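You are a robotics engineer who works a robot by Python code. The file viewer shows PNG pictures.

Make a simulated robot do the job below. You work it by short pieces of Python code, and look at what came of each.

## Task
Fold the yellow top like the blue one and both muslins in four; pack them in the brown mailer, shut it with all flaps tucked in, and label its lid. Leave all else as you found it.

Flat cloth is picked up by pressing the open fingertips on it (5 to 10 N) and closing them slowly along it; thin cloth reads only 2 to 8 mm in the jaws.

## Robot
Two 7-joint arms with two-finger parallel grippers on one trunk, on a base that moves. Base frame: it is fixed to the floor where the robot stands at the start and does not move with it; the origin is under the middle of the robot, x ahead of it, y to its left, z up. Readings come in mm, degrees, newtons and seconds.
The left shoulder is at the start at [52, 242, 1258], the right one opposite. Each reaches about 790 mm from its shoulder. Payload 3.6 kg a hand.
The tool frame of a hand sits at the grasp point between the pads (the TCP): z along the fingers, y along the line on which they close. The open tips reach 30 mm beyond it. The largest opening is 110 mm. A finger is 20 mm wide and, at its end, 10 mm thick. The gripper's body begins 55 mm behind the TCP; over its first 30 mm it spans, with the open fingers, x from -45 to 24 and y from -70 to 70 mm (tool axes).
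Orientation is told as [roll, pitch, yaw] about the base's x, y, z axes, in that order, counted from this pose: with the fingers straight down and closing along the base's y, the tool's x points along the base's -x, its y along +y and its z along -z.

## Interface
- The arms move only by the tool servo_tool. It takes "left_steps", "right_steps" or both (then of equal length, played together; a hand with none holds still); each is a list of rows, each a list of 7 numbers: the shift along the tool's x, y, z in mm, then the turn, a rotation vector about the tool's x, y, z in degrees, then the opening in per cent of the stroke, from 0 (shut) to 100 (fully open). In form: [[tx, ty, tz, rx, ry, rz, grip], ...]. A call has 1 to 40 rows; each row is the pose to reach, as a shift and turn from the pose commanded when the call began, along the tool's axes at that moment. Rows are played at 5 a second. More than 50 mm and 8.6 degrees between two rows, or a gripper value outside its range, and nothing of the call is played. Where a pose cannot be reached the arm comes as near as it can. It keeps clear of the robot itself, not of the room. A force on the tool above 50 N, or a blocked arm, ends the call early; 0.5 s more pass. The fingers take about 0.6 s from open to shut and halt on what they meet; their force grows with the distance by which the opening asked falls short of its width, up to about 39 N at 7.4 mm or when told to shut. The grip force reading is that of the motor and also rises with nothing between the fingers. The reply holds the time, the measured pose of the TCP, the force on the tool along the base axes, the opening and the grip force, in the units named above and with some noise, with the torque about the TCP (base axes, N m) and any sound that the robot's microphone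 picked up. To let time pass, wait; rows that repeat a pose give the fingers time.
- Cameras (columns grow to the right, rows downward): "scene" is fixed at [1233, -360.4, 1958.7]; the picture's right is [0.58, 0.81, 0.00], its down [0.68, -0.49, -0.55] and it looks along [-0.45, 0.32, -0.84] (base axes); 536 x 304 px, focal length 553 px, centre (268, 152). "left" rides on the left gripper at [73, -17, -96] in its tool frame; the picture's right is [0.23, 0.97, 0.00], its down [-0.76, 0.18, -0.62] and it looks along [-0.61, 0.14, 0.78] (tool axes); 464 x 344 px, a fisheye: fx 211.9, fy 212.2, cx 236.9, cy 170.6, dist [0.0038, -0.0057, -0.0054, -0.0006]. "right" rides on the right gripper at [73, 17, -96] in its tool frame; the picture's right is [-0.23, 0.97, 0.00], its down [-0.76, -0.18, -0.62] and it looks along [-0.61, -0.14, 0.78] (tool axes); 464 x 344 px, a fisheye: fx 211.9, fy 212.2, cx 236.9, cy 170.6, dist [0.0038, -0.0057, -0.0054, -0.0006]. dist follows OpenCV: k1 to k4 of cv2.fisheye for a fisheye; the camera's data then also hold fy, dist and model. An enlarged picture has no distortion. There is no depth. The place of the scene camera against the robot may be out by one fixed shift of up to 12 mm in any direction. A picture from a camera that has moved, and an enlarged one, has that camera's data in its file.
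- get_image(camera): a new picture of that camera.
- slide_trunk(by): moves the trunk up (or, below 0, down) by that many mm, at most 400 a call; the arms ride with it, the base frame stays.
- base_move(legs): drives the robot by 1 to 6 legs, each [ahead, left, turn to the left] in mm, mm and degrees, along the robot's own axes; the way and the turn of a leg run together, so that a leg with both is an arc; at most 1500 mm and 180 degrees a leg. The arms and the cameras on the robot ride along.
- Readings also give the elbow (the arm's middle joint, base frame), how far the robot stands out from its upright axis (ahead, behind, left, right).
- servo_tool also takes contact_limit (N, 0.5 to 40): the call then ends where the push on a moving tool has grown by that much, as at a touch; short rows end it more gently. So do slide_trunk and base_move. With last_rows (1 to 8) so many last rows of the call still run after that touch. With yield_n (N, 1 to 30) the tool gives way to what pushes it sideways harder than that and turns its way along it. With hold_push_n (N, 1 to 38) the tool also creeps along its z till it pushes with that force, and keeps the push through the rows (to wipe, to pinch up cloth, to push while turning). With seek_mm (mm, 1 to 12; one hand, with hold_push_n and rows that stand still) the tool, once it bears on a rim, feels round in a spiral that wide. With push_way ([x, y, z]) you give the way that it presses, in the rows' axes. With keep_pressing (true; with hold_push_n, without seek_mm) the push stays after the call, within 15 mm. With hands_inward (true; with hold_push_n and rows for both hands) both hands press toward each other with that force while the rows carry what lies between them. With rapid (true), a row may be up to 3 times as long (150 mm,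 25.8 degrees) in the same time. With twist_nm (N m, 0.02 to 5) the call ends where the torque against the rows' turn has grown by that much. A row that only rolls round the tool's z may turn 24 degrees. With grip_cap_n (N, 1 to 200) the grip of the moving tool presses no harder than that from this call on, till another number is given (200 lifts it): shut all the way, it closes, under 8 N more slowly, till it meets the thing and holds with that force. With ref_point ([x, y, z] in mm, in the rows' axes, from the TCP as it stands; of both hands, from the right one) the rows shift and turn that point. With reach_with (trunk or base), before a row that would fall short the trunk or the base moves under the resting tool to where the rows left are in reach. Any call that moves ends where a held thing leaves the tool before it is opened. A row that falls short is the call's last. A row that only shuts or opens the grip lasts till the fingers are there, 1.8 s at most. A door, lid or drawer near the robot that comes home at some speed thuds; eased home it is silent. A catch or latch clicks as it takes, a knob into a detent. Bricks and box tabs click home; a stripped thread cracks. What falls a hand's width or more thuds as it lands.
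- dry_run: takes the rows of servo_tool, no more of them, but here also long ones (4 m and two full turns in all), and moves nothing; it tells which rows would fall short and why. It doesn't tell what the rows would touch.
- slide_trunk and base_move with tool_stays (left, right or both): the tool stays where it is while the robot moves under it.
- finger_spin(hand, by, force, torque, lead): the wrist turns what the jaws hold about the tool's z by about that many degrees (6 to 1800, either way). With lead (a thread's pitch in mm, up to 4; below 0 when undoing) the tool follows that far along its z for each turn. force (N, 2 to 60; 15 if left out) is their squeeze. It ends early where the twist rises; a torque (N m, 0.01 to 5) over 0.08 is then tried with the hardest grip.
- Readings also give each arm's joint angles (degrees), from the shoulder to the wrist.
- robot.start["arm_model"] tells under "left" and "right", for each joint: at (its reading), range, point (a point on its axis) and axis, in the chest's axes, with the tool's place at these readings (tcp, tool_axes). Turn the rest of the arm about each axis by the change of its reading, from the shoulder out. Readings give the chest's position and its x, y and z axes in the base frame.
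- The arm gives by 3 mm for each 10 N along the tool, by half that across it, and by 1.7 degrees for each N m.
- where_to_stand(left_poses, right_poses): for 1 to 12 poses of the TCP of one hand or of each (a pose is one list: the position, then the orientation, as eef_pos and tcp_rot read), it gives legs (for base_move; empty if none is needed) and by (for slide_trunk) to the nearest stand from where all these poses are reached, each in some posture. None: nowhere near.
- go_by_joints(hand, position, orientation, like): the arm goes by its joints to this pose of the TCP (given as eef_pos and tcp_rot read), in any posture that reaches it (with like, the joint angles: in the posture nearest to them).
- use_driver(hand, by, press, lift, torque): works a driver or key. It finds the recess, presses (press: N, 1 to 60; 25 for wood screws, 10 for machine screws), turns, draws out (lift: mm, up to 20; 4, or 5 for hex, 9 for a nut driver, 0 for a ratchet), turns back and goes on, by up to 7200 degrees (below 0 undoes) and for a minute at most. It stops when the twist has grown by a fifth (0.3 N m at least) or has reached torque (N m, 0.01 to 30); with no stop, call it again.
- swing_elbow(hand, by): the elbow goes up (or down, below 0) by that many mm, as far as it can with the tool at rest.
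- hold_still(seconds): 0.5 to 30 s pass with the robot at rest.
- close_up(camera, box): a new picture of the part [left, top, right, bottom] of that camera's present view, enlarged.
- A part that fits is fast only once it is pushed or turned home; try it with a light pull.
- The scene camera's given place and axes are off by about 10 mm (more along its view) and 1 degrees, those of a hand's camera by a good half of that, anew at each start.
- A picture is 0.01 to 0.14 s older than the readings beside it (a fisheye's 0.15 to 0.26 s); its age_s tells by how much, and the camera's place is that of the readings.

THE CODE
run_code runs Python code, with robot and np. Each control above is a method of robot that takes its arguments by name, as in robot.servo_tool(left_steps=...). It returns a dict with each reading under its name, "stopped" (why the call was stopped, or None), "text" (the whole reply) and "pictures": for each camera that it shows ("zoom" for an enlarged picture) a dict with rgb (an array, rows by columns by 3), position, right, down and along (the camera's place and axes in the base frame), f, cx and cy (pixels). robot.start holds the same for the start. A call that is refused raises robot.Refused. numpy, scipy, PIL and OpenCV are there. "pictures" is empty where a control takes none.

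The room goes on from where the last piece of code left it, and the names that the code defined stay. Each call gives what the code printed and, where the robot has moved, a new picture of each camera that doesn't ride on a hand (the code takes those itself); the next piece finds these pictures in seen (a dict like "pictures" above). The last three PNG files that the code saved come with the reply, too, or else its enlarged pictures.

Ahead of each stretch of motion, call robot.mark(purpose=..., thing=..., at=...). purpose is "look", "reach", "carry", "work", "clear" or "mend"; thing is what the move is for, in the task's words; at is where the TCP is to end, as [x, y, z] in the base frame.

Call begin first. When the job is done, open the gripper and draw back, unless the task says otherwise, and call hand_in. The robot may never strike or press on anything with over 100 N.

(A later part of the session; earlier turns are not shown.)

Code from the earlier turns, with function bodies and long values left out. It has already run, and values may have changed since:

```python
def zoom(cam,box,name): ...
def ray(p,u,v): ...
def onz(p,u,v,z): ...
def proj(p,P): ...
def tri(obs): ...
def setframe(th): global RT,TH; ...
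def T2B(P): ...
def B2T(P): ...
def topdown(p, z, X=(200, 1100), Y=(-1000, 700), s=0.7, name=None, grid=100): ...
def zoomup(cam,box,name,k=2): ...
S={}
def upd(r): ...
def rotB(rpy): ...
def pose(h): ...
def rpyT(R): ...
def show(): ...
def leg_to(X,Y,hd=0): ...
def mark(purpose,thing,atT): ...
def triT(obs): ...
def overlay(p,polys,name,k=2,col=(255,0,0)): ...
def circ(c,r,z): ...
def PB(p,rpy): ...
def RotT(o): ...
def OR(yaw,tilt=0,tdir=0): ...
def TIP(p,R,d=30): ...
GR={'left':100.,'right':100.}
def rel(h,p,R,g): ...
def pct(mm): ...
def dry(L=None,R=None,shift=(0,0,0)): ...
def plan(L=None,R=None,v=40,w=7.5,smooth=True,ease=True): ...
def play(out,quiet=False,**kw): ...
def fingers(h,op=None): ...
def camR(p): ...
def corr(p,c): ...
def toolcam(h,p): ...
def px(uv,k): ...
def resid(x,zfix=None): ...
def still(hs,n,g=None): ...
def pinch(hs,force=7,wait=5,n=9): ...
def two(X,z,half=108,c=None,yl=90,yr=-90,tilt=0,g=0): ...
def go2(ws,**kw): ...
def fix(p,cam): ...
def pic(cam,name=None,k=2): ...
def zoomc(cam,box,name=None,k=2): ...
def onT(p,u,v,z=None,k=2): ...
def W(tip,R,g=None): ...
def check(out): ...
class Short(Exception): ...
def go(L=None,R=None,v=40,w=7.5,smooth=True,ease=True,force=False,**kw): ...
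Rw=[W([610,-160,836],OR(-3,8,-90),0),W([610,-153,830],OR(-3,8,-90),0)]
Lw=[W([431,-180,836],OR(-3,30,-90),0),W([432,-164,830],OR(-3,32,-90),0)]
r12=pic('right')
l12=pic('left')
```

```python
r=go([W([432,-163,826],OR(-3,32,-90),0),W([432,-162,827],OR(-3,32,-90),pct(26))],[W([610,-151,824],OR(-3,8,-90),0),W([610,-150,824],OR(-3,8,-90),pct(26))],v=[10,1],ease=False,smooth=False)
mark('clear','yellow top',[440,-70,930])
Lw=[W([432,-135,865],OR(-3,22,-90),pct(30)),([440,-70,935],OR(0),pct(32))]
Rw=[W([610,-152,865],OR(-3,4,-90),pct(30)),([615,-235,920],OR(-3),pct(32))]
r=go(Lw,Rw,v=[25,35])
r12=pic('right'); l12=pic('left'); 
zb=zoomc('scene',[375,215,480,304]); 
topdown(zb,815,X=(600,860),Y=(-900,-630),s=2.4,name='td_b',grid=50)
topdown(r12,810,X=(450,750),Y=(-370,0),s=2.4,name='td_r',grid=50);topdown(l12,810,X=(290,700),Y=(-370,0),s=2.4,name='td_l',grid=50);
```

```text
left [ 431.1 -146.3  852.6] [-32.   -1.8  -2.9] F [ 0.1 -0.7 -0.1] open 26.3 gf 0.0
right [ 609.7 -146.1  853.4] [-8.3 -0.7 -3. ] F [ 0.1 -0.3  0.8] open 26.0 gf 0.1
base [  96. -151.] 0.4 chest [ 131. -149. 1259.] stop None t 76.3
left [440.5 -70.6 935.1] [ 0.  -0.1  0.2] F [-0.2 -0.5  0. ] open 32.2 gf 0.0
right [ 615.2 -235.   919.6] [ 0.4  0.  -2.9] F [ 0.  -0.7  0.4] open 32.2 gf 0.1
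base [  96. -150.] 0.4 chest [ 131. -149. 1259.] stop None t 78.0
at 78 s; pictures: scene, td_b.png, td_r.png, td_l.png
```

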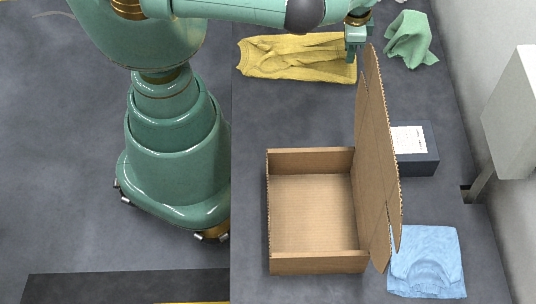

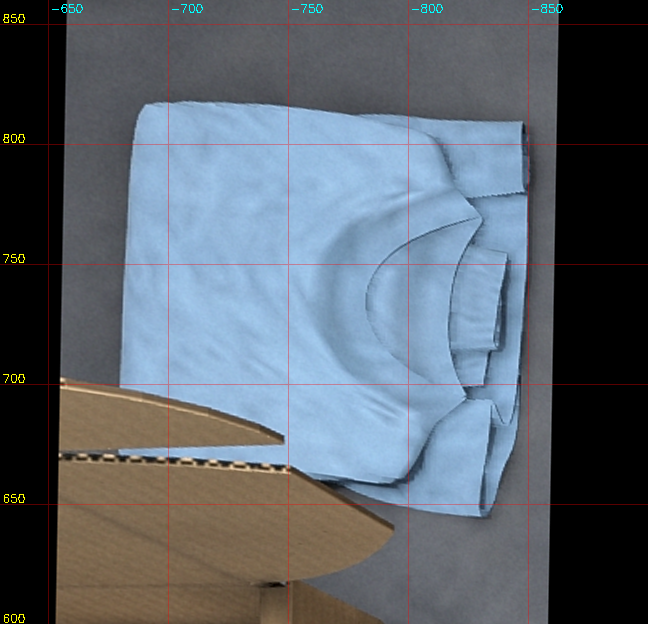

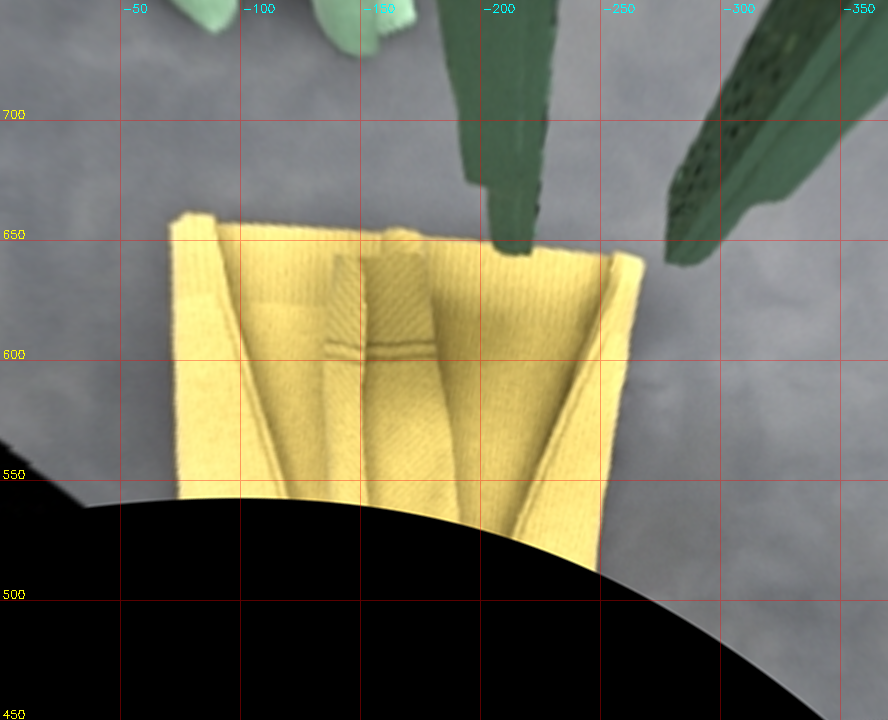

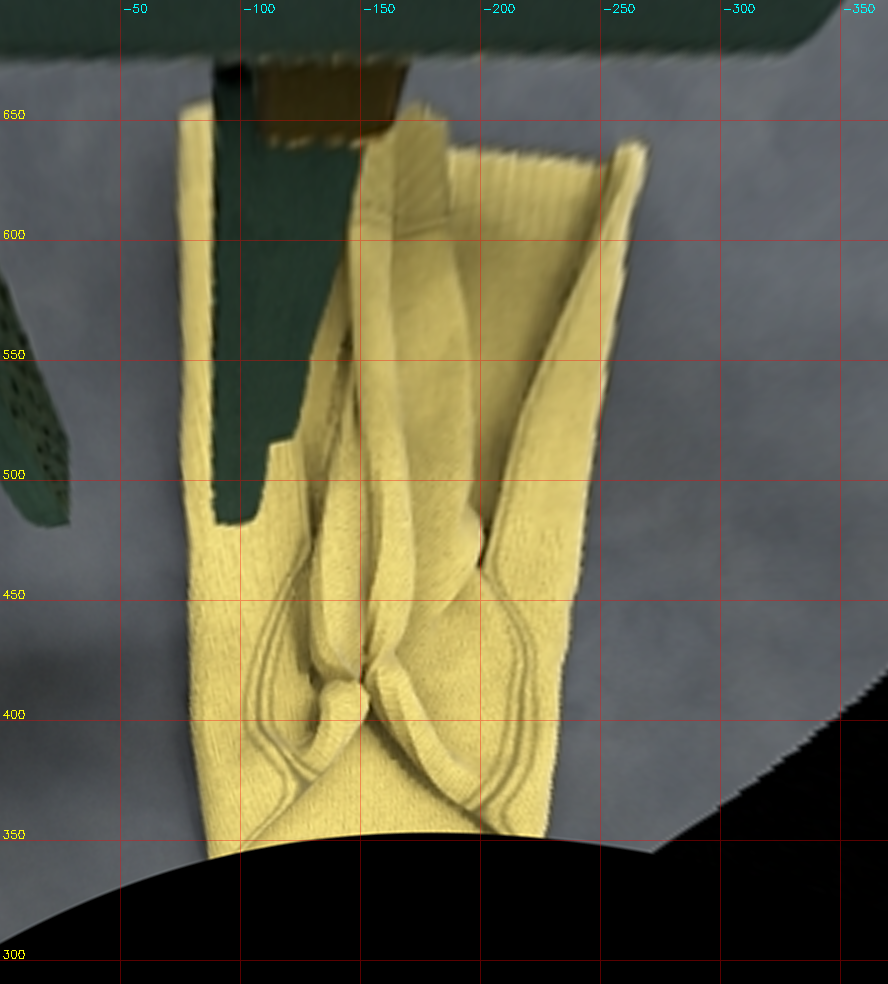

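```python
mark('work','yellow top',[612,-215,840])
r=go(R=[([616,-246,875],OR(-6),pct(44)),([616,-248,840],OR(-6),pct(44))],v=[25,15])
def shut(hs,n=5):
    st={h+'_steps':[[0,0,0,0,0,0,float(g)] for g in np.linspace(GR[h],0,n+1)[1:]] for h in hs}
    r=upd(robot.servo_tool(**st))
    for h in hs: GR[h]=0.
    show(); return r
r13=pic('right','r13')
r=shut(['right'])
r14=pic('right','r14')
```

```text
left [440.3 -70.8 935.1] [ 0.  -0.1  0.2] F [-0.3 -0.3 -0.1] open 32.2 gf 0.0
right [ 616.5 -247.8  839.9] [-0.5  0.3 -6.1] F [ 0.1 -0.5  0.7] open 44.2 gf 0.0
base [  96. -151.] 0.4 chest [ 131. -149. 1259.] stop None t 79.4
left [440.3 -70.8 935.1] [ 0.  -0.1  0.2] F [-0.  -0.5  0. ] open 32.2 gf 0.0
right [ 616.  -247.5  839.9] [-0.5  0.5 -6.1] F [0.2 0.1 0.8] open 3.1 gf 25.5
base [  96. -151.] 0.4 chest [ 131. -149. 1259.] stop None t 86.2
at 86 s; pictures: scene, r13.png, r14.png
```

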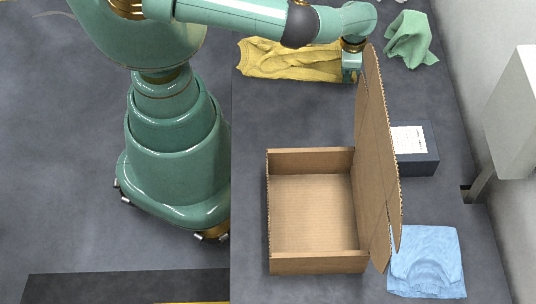

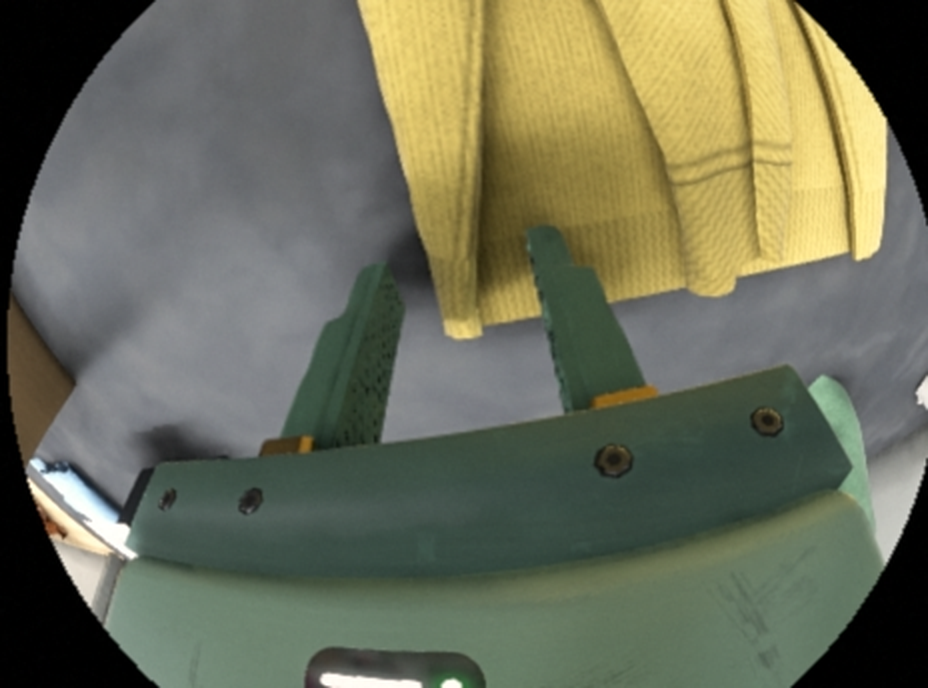

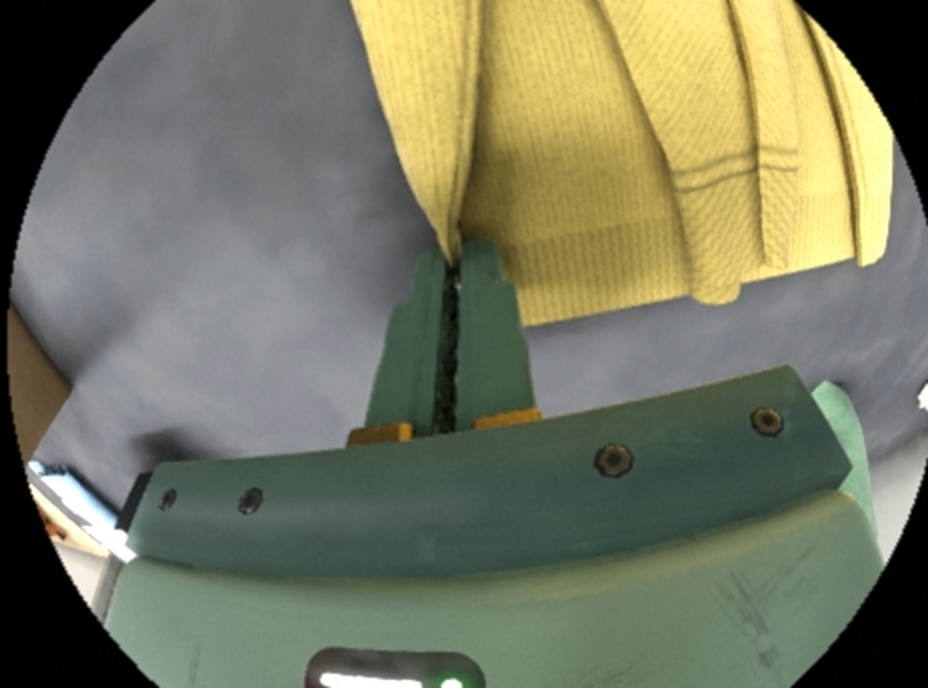

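```python
r=go(R=[W([616,-238,822],OR(-6,12,-90),0),W([617,-219,817],OR(-6,26,-90),0),W([617,-218,817],OR(-6,26,-90),pct(22))],v=[10,10,1],w=6,ease=False)
mark('work','yellow top',[628,-88,836])
Rw=[W([617,-205,850],OR(-6,18,-90),pct(26)),([560,-290,930],OR(-30),pct(30)),([470,-280,935],OR(-50),pct(30))]
Lw=[([470,-50,935],OR(0),pct(36)),([600,-60,905],OR(0),pct(44)),([626,-90,870],OR(0),pct(44))]
r=go(Lw,Rw,v=[25,40,30])
l12=pic('left','l12'); zs=zoomc('scene',[220,0,400,125],'zs');
topdown(l12,810,X=(500,700),Y=(-320,0),s=3,name='td_l',grid=50);
```

```text
left [440.4 -70.8 935.2] [ 0.  -0.1  0.2] F [-0.1 -0.4  0.1] open 32.2 gf 0.1
right [ 616.8 -205.2  844.5] [-25.8  -2.6  -5.3] F [ 0.4 -0.7  0.5] open 22.1 gf 0.1
base [  96. -151.] 0.4 chest [ 131. -149. 1259.] stop None t 87.8
left [625.6 -89.7 868.6] [-0.2  0.3 -0.3] F [-0.5 -0.2  0.2] open 44.2 gf 0.0
right [ 470.5 -280.6  933.9] [  0.2   0.1 -50.3] F [-0.2 -0.2  0.6] open 29.1 gf 0.0
base [  96. -151.] 0.4 chest [ 130. -149. 1260.] stop None t 90.4
at 90 s; pictures: scene, l12.png, zs.png, td_l.png
```

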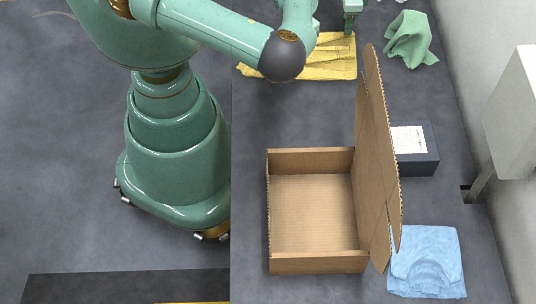

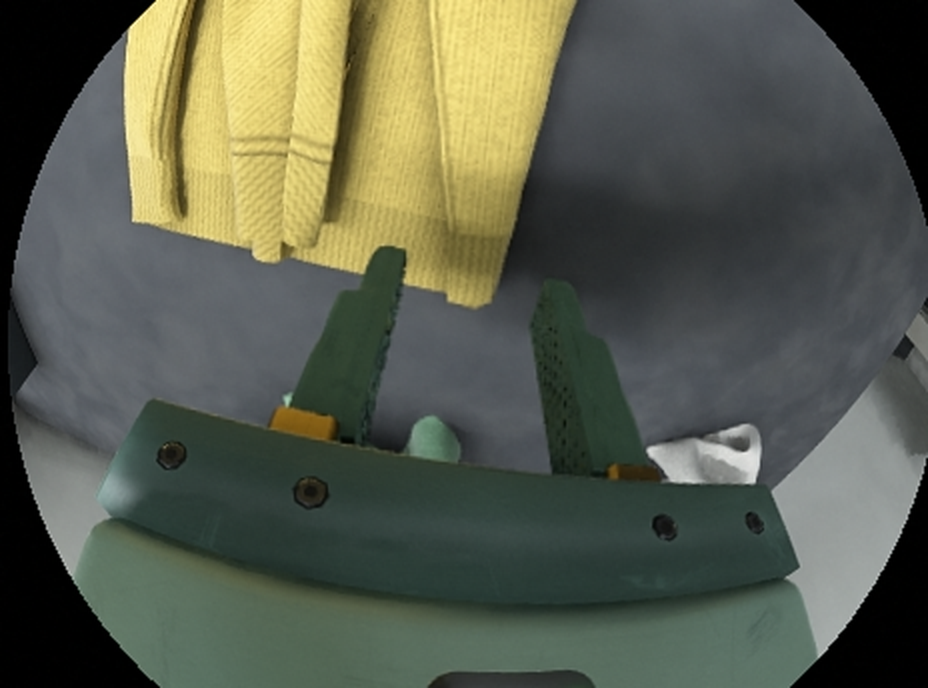

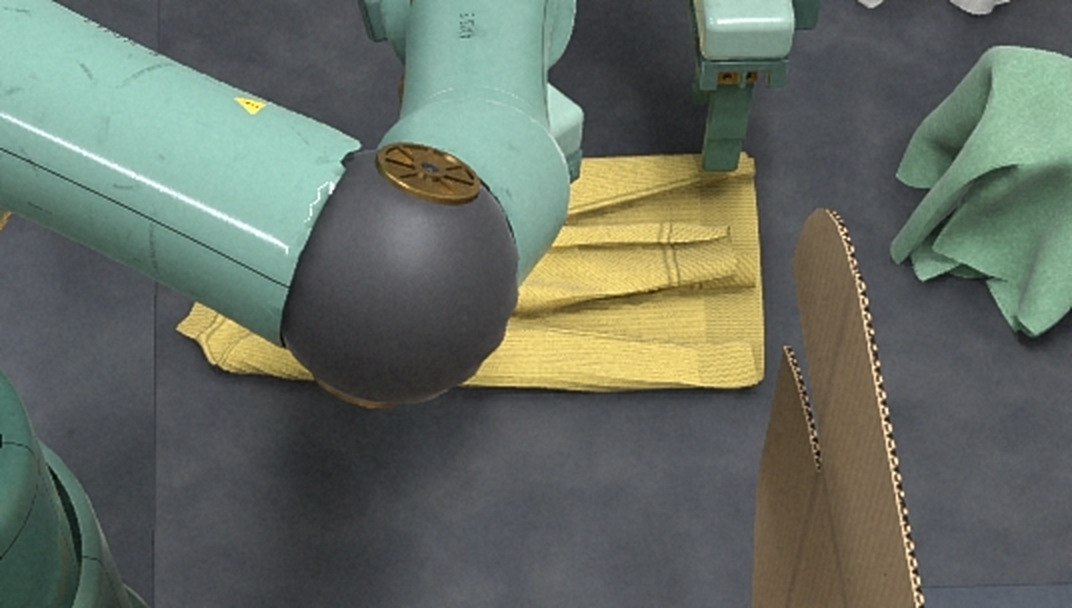

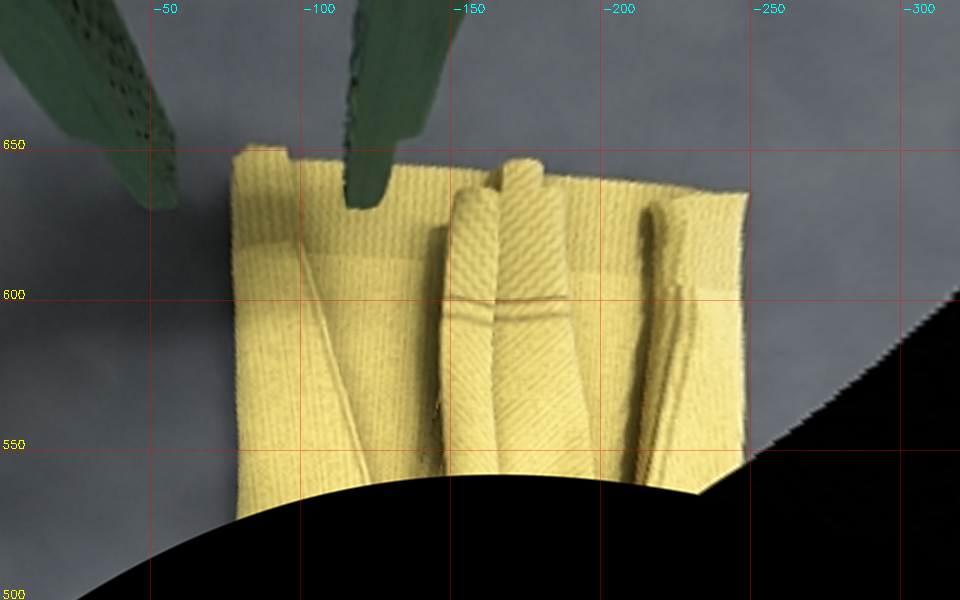

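```python
mark('reach','yellow top',[342,-145,870])
Lw=[([625,-60,905],OR(0),pct(44)),([600,20,935],OR(-15),pct(44)),([540,70,950],OR(-30),pct(44))]
Rw=[([440,-245,930],OR(-62),pct(28)),([375,-175,905],OR(-82),pct(26)),([345,-146,872],OR(-92),pct(26))]
r=go(Lw,Rw,v=35)
r12=pic('right','r12'); l12=pic('left','l12')
topdown(r12,806,X=(290,520),Y=(-280,-20),s=3,name='td_r',grid=50);
```

```text
left [538.6  69.6 950.8] [  0.1  -0.2 -29.7] F [0.  0.1 0.1] open 44.2 gf 0.1
right [ 343.8 -146.   871.9] [  0.1   0.1 -91.8] F [ 0.1 -0.4  0.4] open 26.0 gf 0.0
base [  96. -151.] 0.4 chest [ 130. -149. 1260.] stop None t 92.5
at 93 s; pictures: scene, r12.png, l12.png, td_r.png
```

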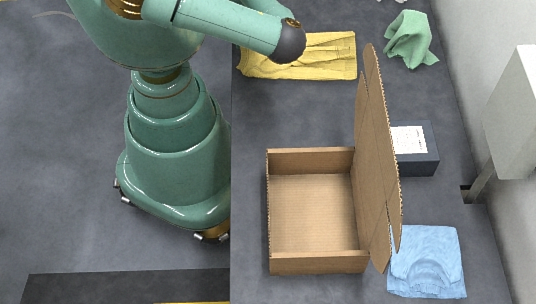

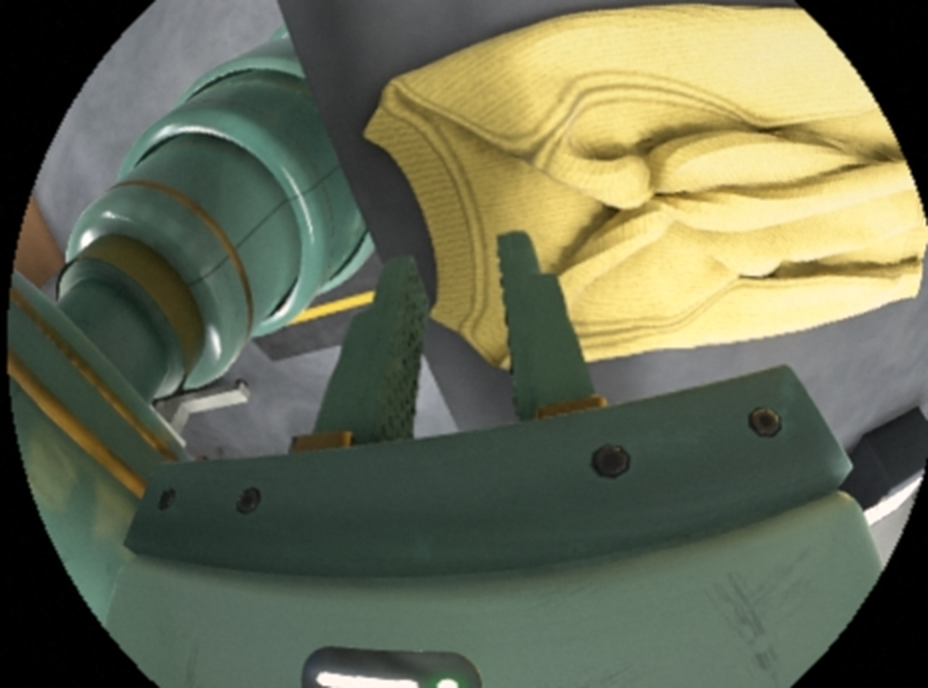

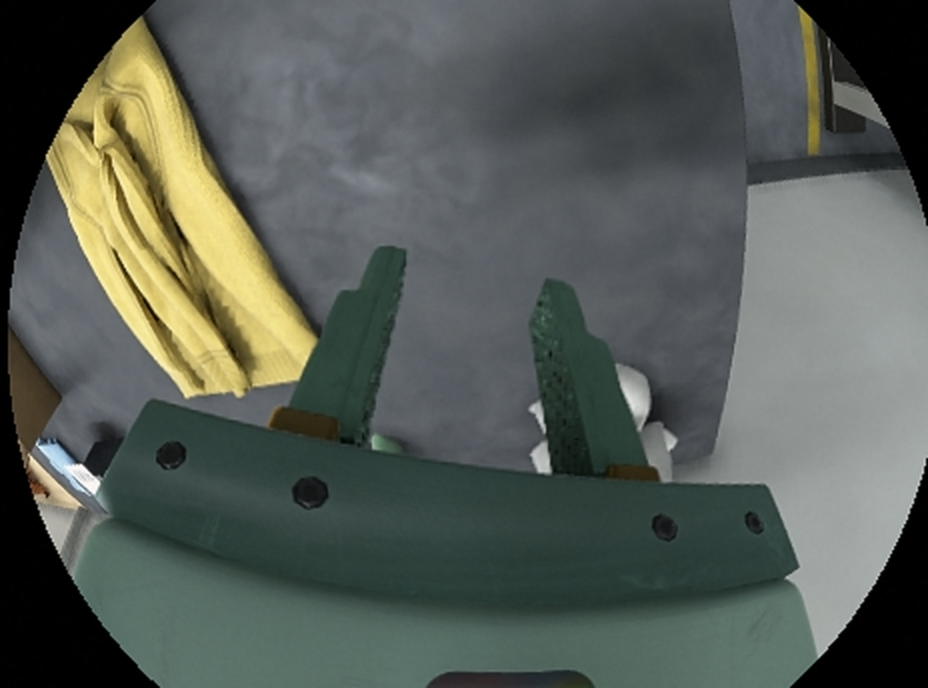

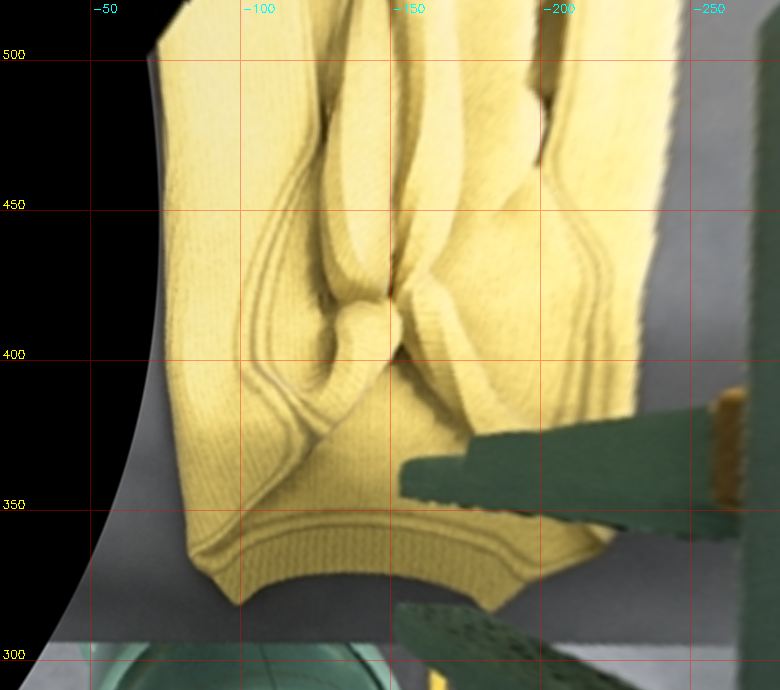

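```python
r=go(R=[([339,-145,839],OR(-92),pct(28))],v=18)
r=pinch(['right'],force=6,wait=6,n=6)
r14=pic('right','r14')
assert S['right_opening']>0.8
mark('work','yellow top',[480,-153,945])
r=go(R=[W([352,-146,845],OR(-92,4,180),0),W([400,-149,895],OR(-92,12,180),0),W([470,-153,918],OR(-92,22,180),0)],v=20,w=5)
l12=pic('left','l12'); zs=zoomc('scene',[220,0,400,125],'zs');
```

```text
left [538.9  69.4 950.7] [  0.   -0.1 -29.6] F [ 0.   0.  -0.2] open 44.2 gf 0.1
right [ 339.  -145.8  838.3] [  0.    0.  -91.9] F [ 0.3 -0.4  0.4] open 29.1 gf 0.1
base [  96. -151.] 0.4 chest [ 130. -149. 1259.] stop None t 93.6
!! ['left_mean force: [0.02, -0.14, -0.06]', 'right_mean force: [0.53, 0.53, 5.02]']
left [538.7  69.6 950.7] [  0.1  -0.1 -29.6] F [-0.  -0.1  0. ] open 44.2 gf 0.1
right [ 339.1 -145.1  834.7] [  0.1   0.  -92.1] F [-0.1  0.7  6.2] open 1.7 gf 39.3
base [  96. -151.] 0.4 chest [ 130. -149. 1259.] stop None t 97.6
left [538.9  69.5 950.6] [  0.   -0.1 -29.6] F [-0.  -0.1 -0.2] open 44.2 gf 0.1
right [ 480.6 -152.8  943.8] [-21.9  -1.  -91.6] F [ 0.5 -0.5  0.1] open 1.4 gf 38.8
base [  96. -151.] 0.4 chest [ 130. -149. 1259.] stop None t 100.4
at 101 s; pictures: scene, r14.png, l12.png, zs.png
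```

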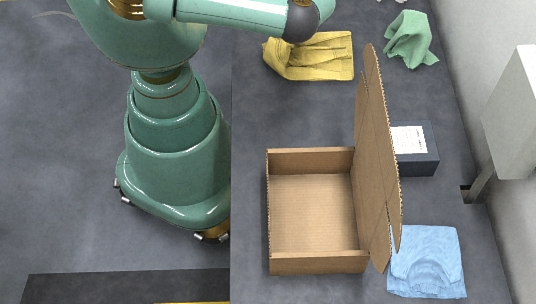

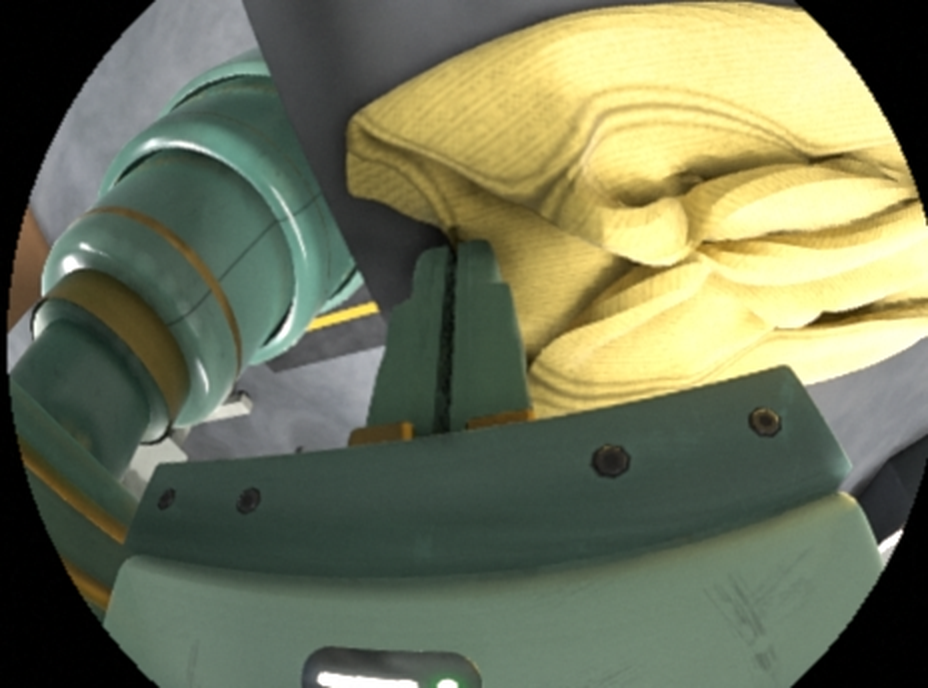

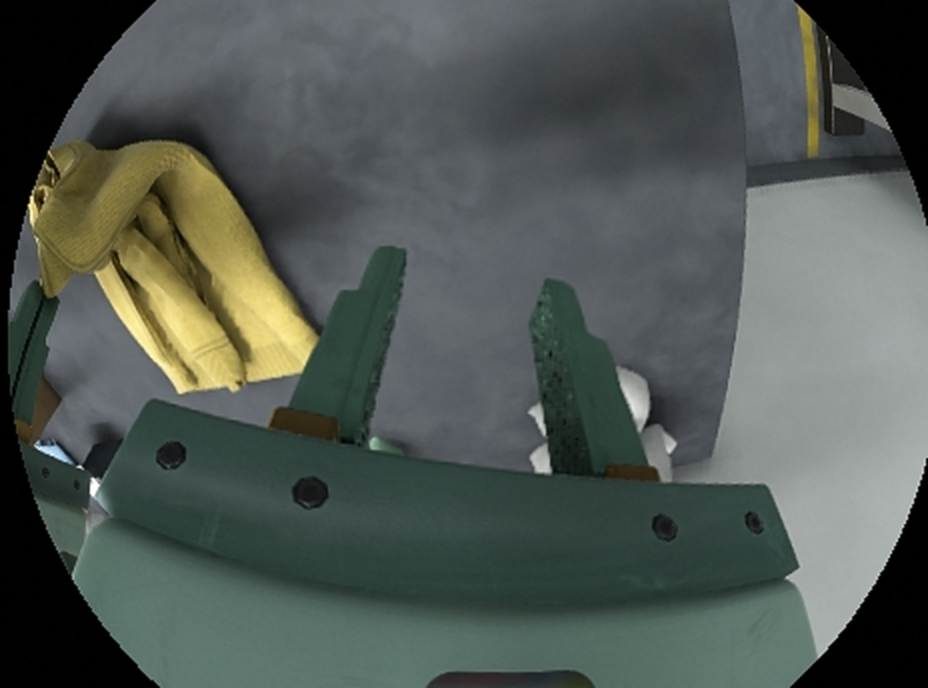

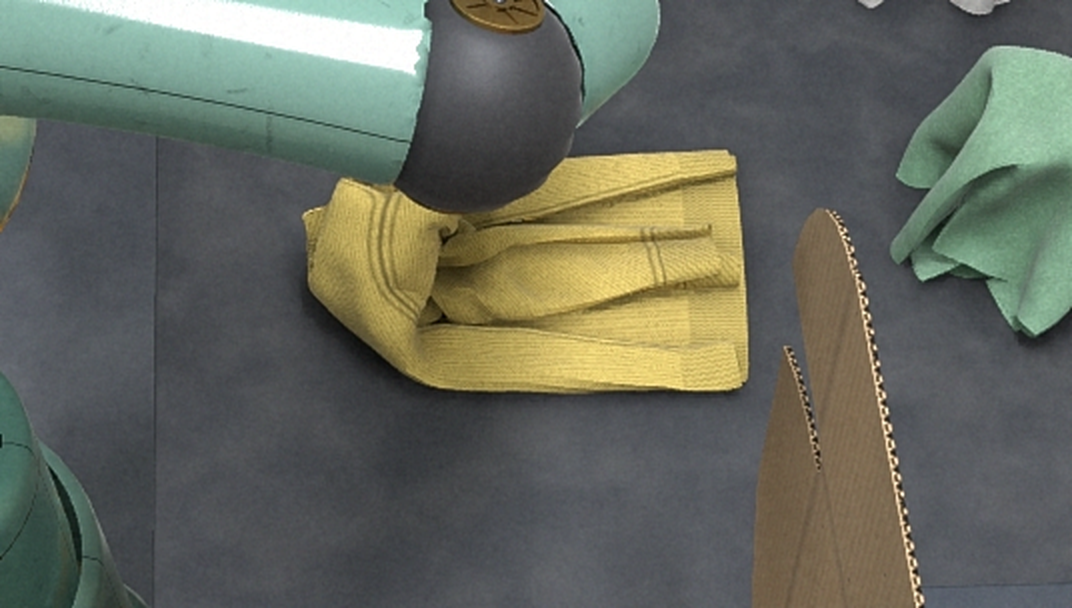

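```python
mark('work','yellow top',[630,-160,862])
r=go(R=[W([535,-156,905],OR(-92,28,180),0),W([585,-159,870],OR(-92,32,180),0),W([608,-160,840],OR(-92,34,180),0)],v=18,w=5)
l12=pic('left','l12'); zs=zoomc('scene',[220,0,400,125],'zs'); r12=pic('right','r12')
```

```text
DRY: right hand would fall short: row 7, 8, 9, 10, 11 (row 7: the arm is stretched; short by 5.0 mm and 0.0 degrees; the last pose is in reach with the trunk moved by -250.0 mm; with reach_with the robot looks for a place from which the rows are in reach)
Traceback (most recent call last):
  File "code40", line 3, in <module>
    r=go(R=[W([535,-156,905],OR(-92,28,180),0),W([585,-159,870],OR(-92,32,180),0),W([608,-160,840],OR(-92,34,180),0)],v=18,w=5)
  File "code31", line 12, in go
    if not force and not check(out): raise Short()
                                     ^^^^^^^^^^^^^
Short
at 101 s; pictures: scene
```

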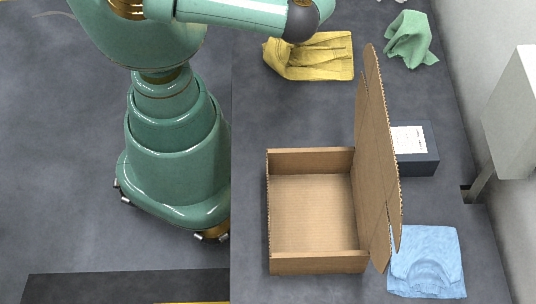

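```python
r=go(R=[W([535,-156,905],OR(-92,18,180),0),W([585,-159,870],OR(-92,12,180),0),W([608,-160,840],OR(-92,8,180),0)],v=18,w=5)
l12=pic('left','l12'); zs=zoomc('scene',[220,0,400,125],'zs'); r12=pic('right','r12')
```

```text
left [538.9  69.5 950.6] [  0.   -0.1 -29.6] F [ 0.1 -0.1 -0.1] open 44.2 gf 0.0
right [ 612.5 -160.8  869.3] [ -8.3   0.  -92. ] F [-0.4 -0.4  0.3] open 1.4 gf 38.8
base [  96. -151.] 0.4 chest [ 131. -149. 1259.] stop None t 103.0
at 103 s; pictures: scene, l12.png, zs.png, r12.png
```

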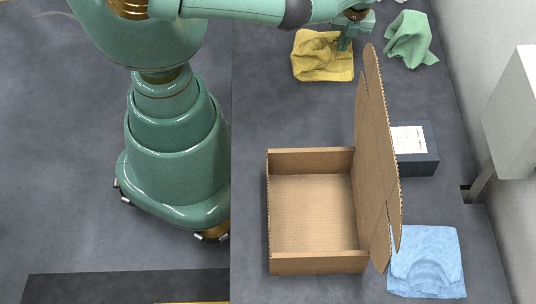

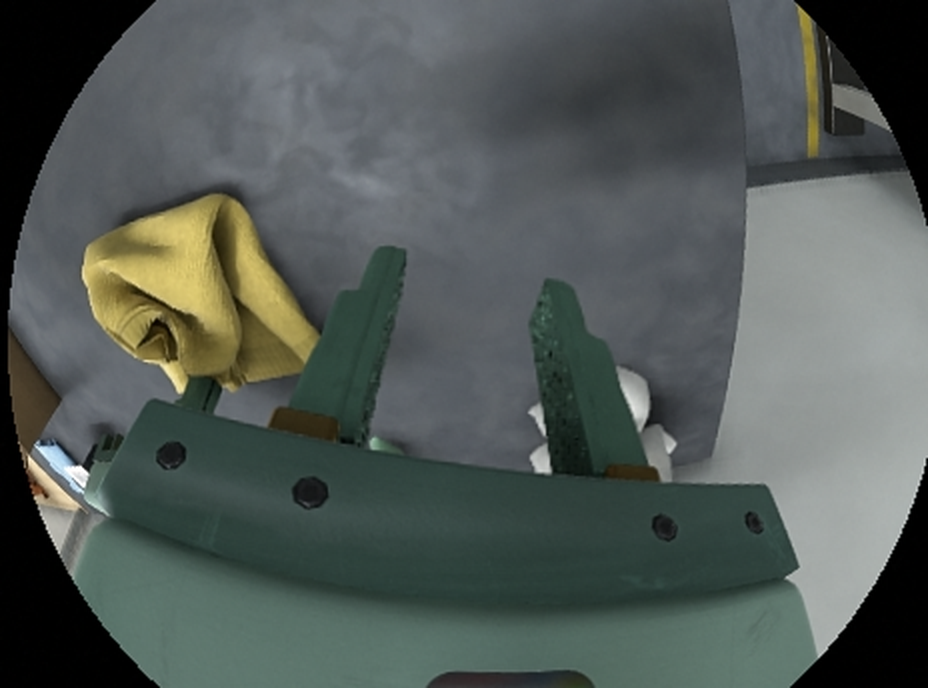

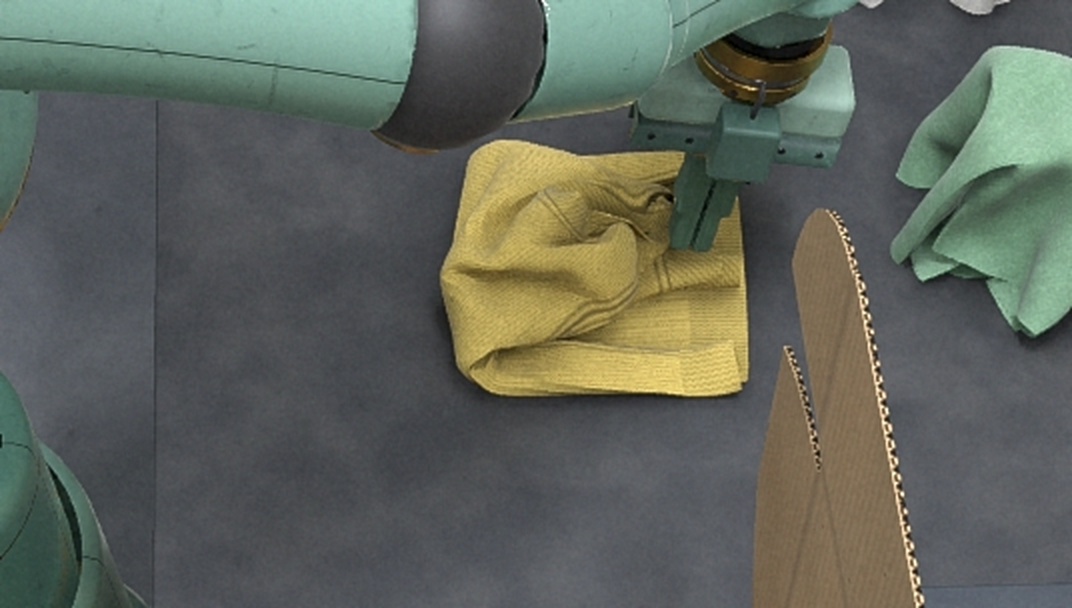

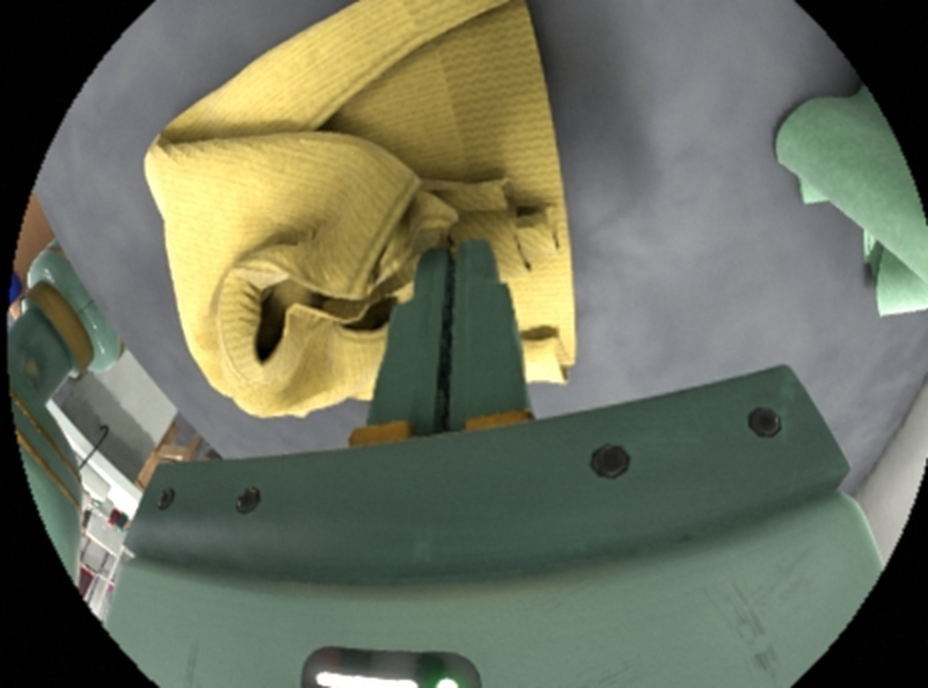

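```python
r=go(R=[W([632,-161,828],OR(-92,4,180),0),W([633,-161,828],OR(-92,4,180),pct(24))],v=[12,1],ease=False,smooth=False)
mark('mend','yellow top',[580,-235,935])
r=go(L=[([545,45,950],OR(-25),pct(44)),([575,-60,935],OR(0),pct(40))],R=[([636,-165,900],OR(-88),pct(30)),([585,-255,935],OR(-20),pct(40))],v=[25,35])
l12=pic('left','l12'); zs=zoomc('scene',[270,10,380,100],'zs'); r12=pic('right','r12')
```

```text
left [538.9  69.4 950.6] [  0.   -0.1 -29.6] F [-0.2 -0.1  0.1] open 44.2 gf 0.1
right [ 635.  -160.8  857.5] [ -3.9  -0.4 -92.1] F [ 0.  -0.4  0.4] open 24.4 gf 0.0
base [  96. -151.] 0.4 chest [ 131. -149. 1259.] stop None t 104.3
left [574.8 -60.5 935.1] [ 0.5 -0.3 -0.1] F [-0.2 -0.   0. ] open 41.2 gf 0.1
right [ 585.2 -255.4  934.8] [  0.1  -0.2 -20.1] F [0.3 0.2 0.3] open 39.2 gf 0.0
base [  96. -151.] 0.4 chest [ 130. -149. 1260.] stop None t 107.5
at 108 s; pictures: scene, l12.png, zs.png, r12.png
```

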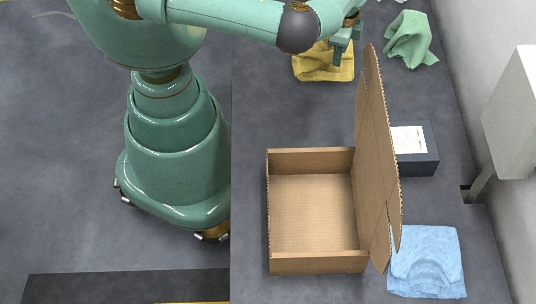

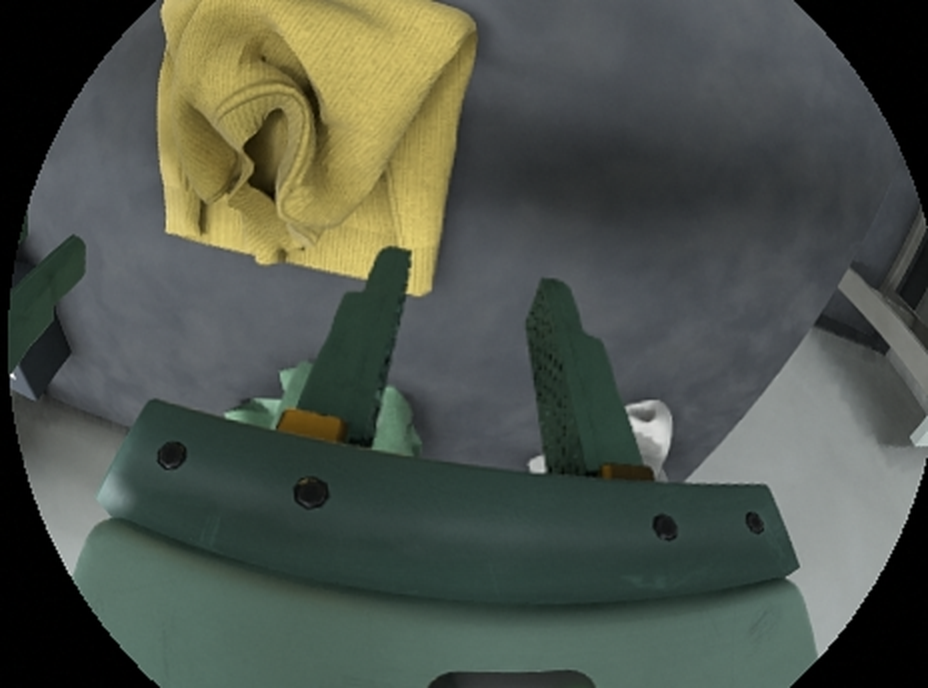

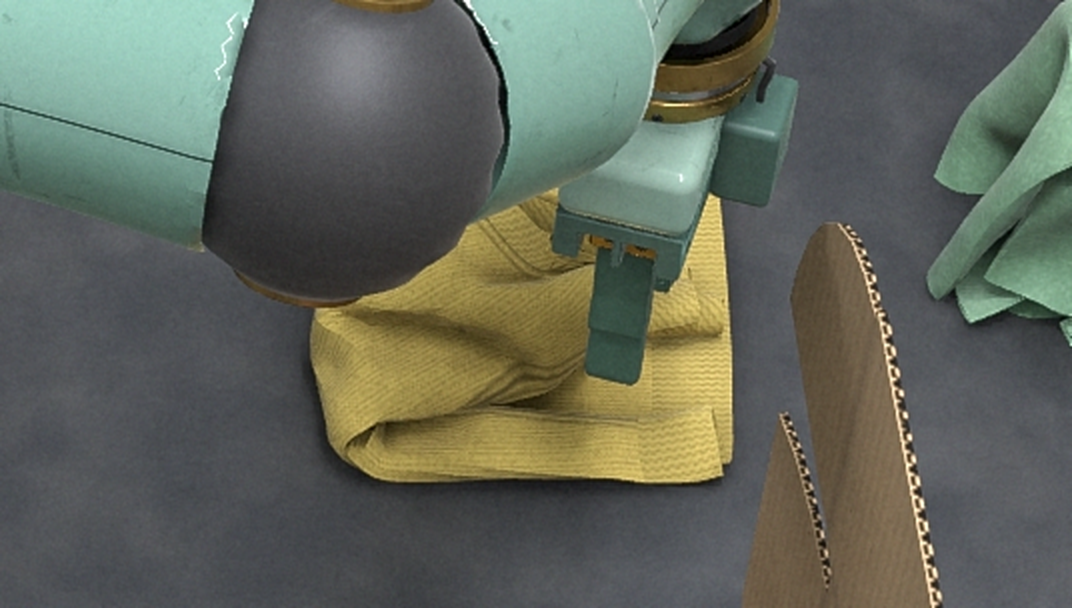

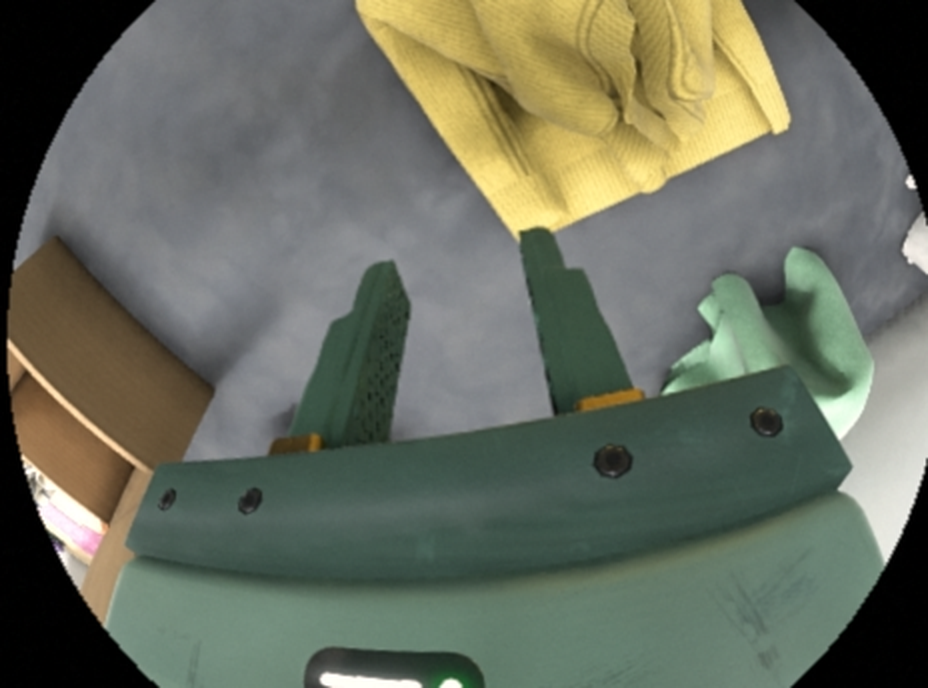

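```python
zl=zoomc('left',[70,0,245,150],'zl'); zr=zoomc('right',[190,0,400,130],'zr')
topdown(l12,830,X=(420,680),Y=(-290,-30),s=3.2,name='td_l',grid=50);
```

```text
at 108 s; pictures: zl.png, zr.png, td_l.png
```

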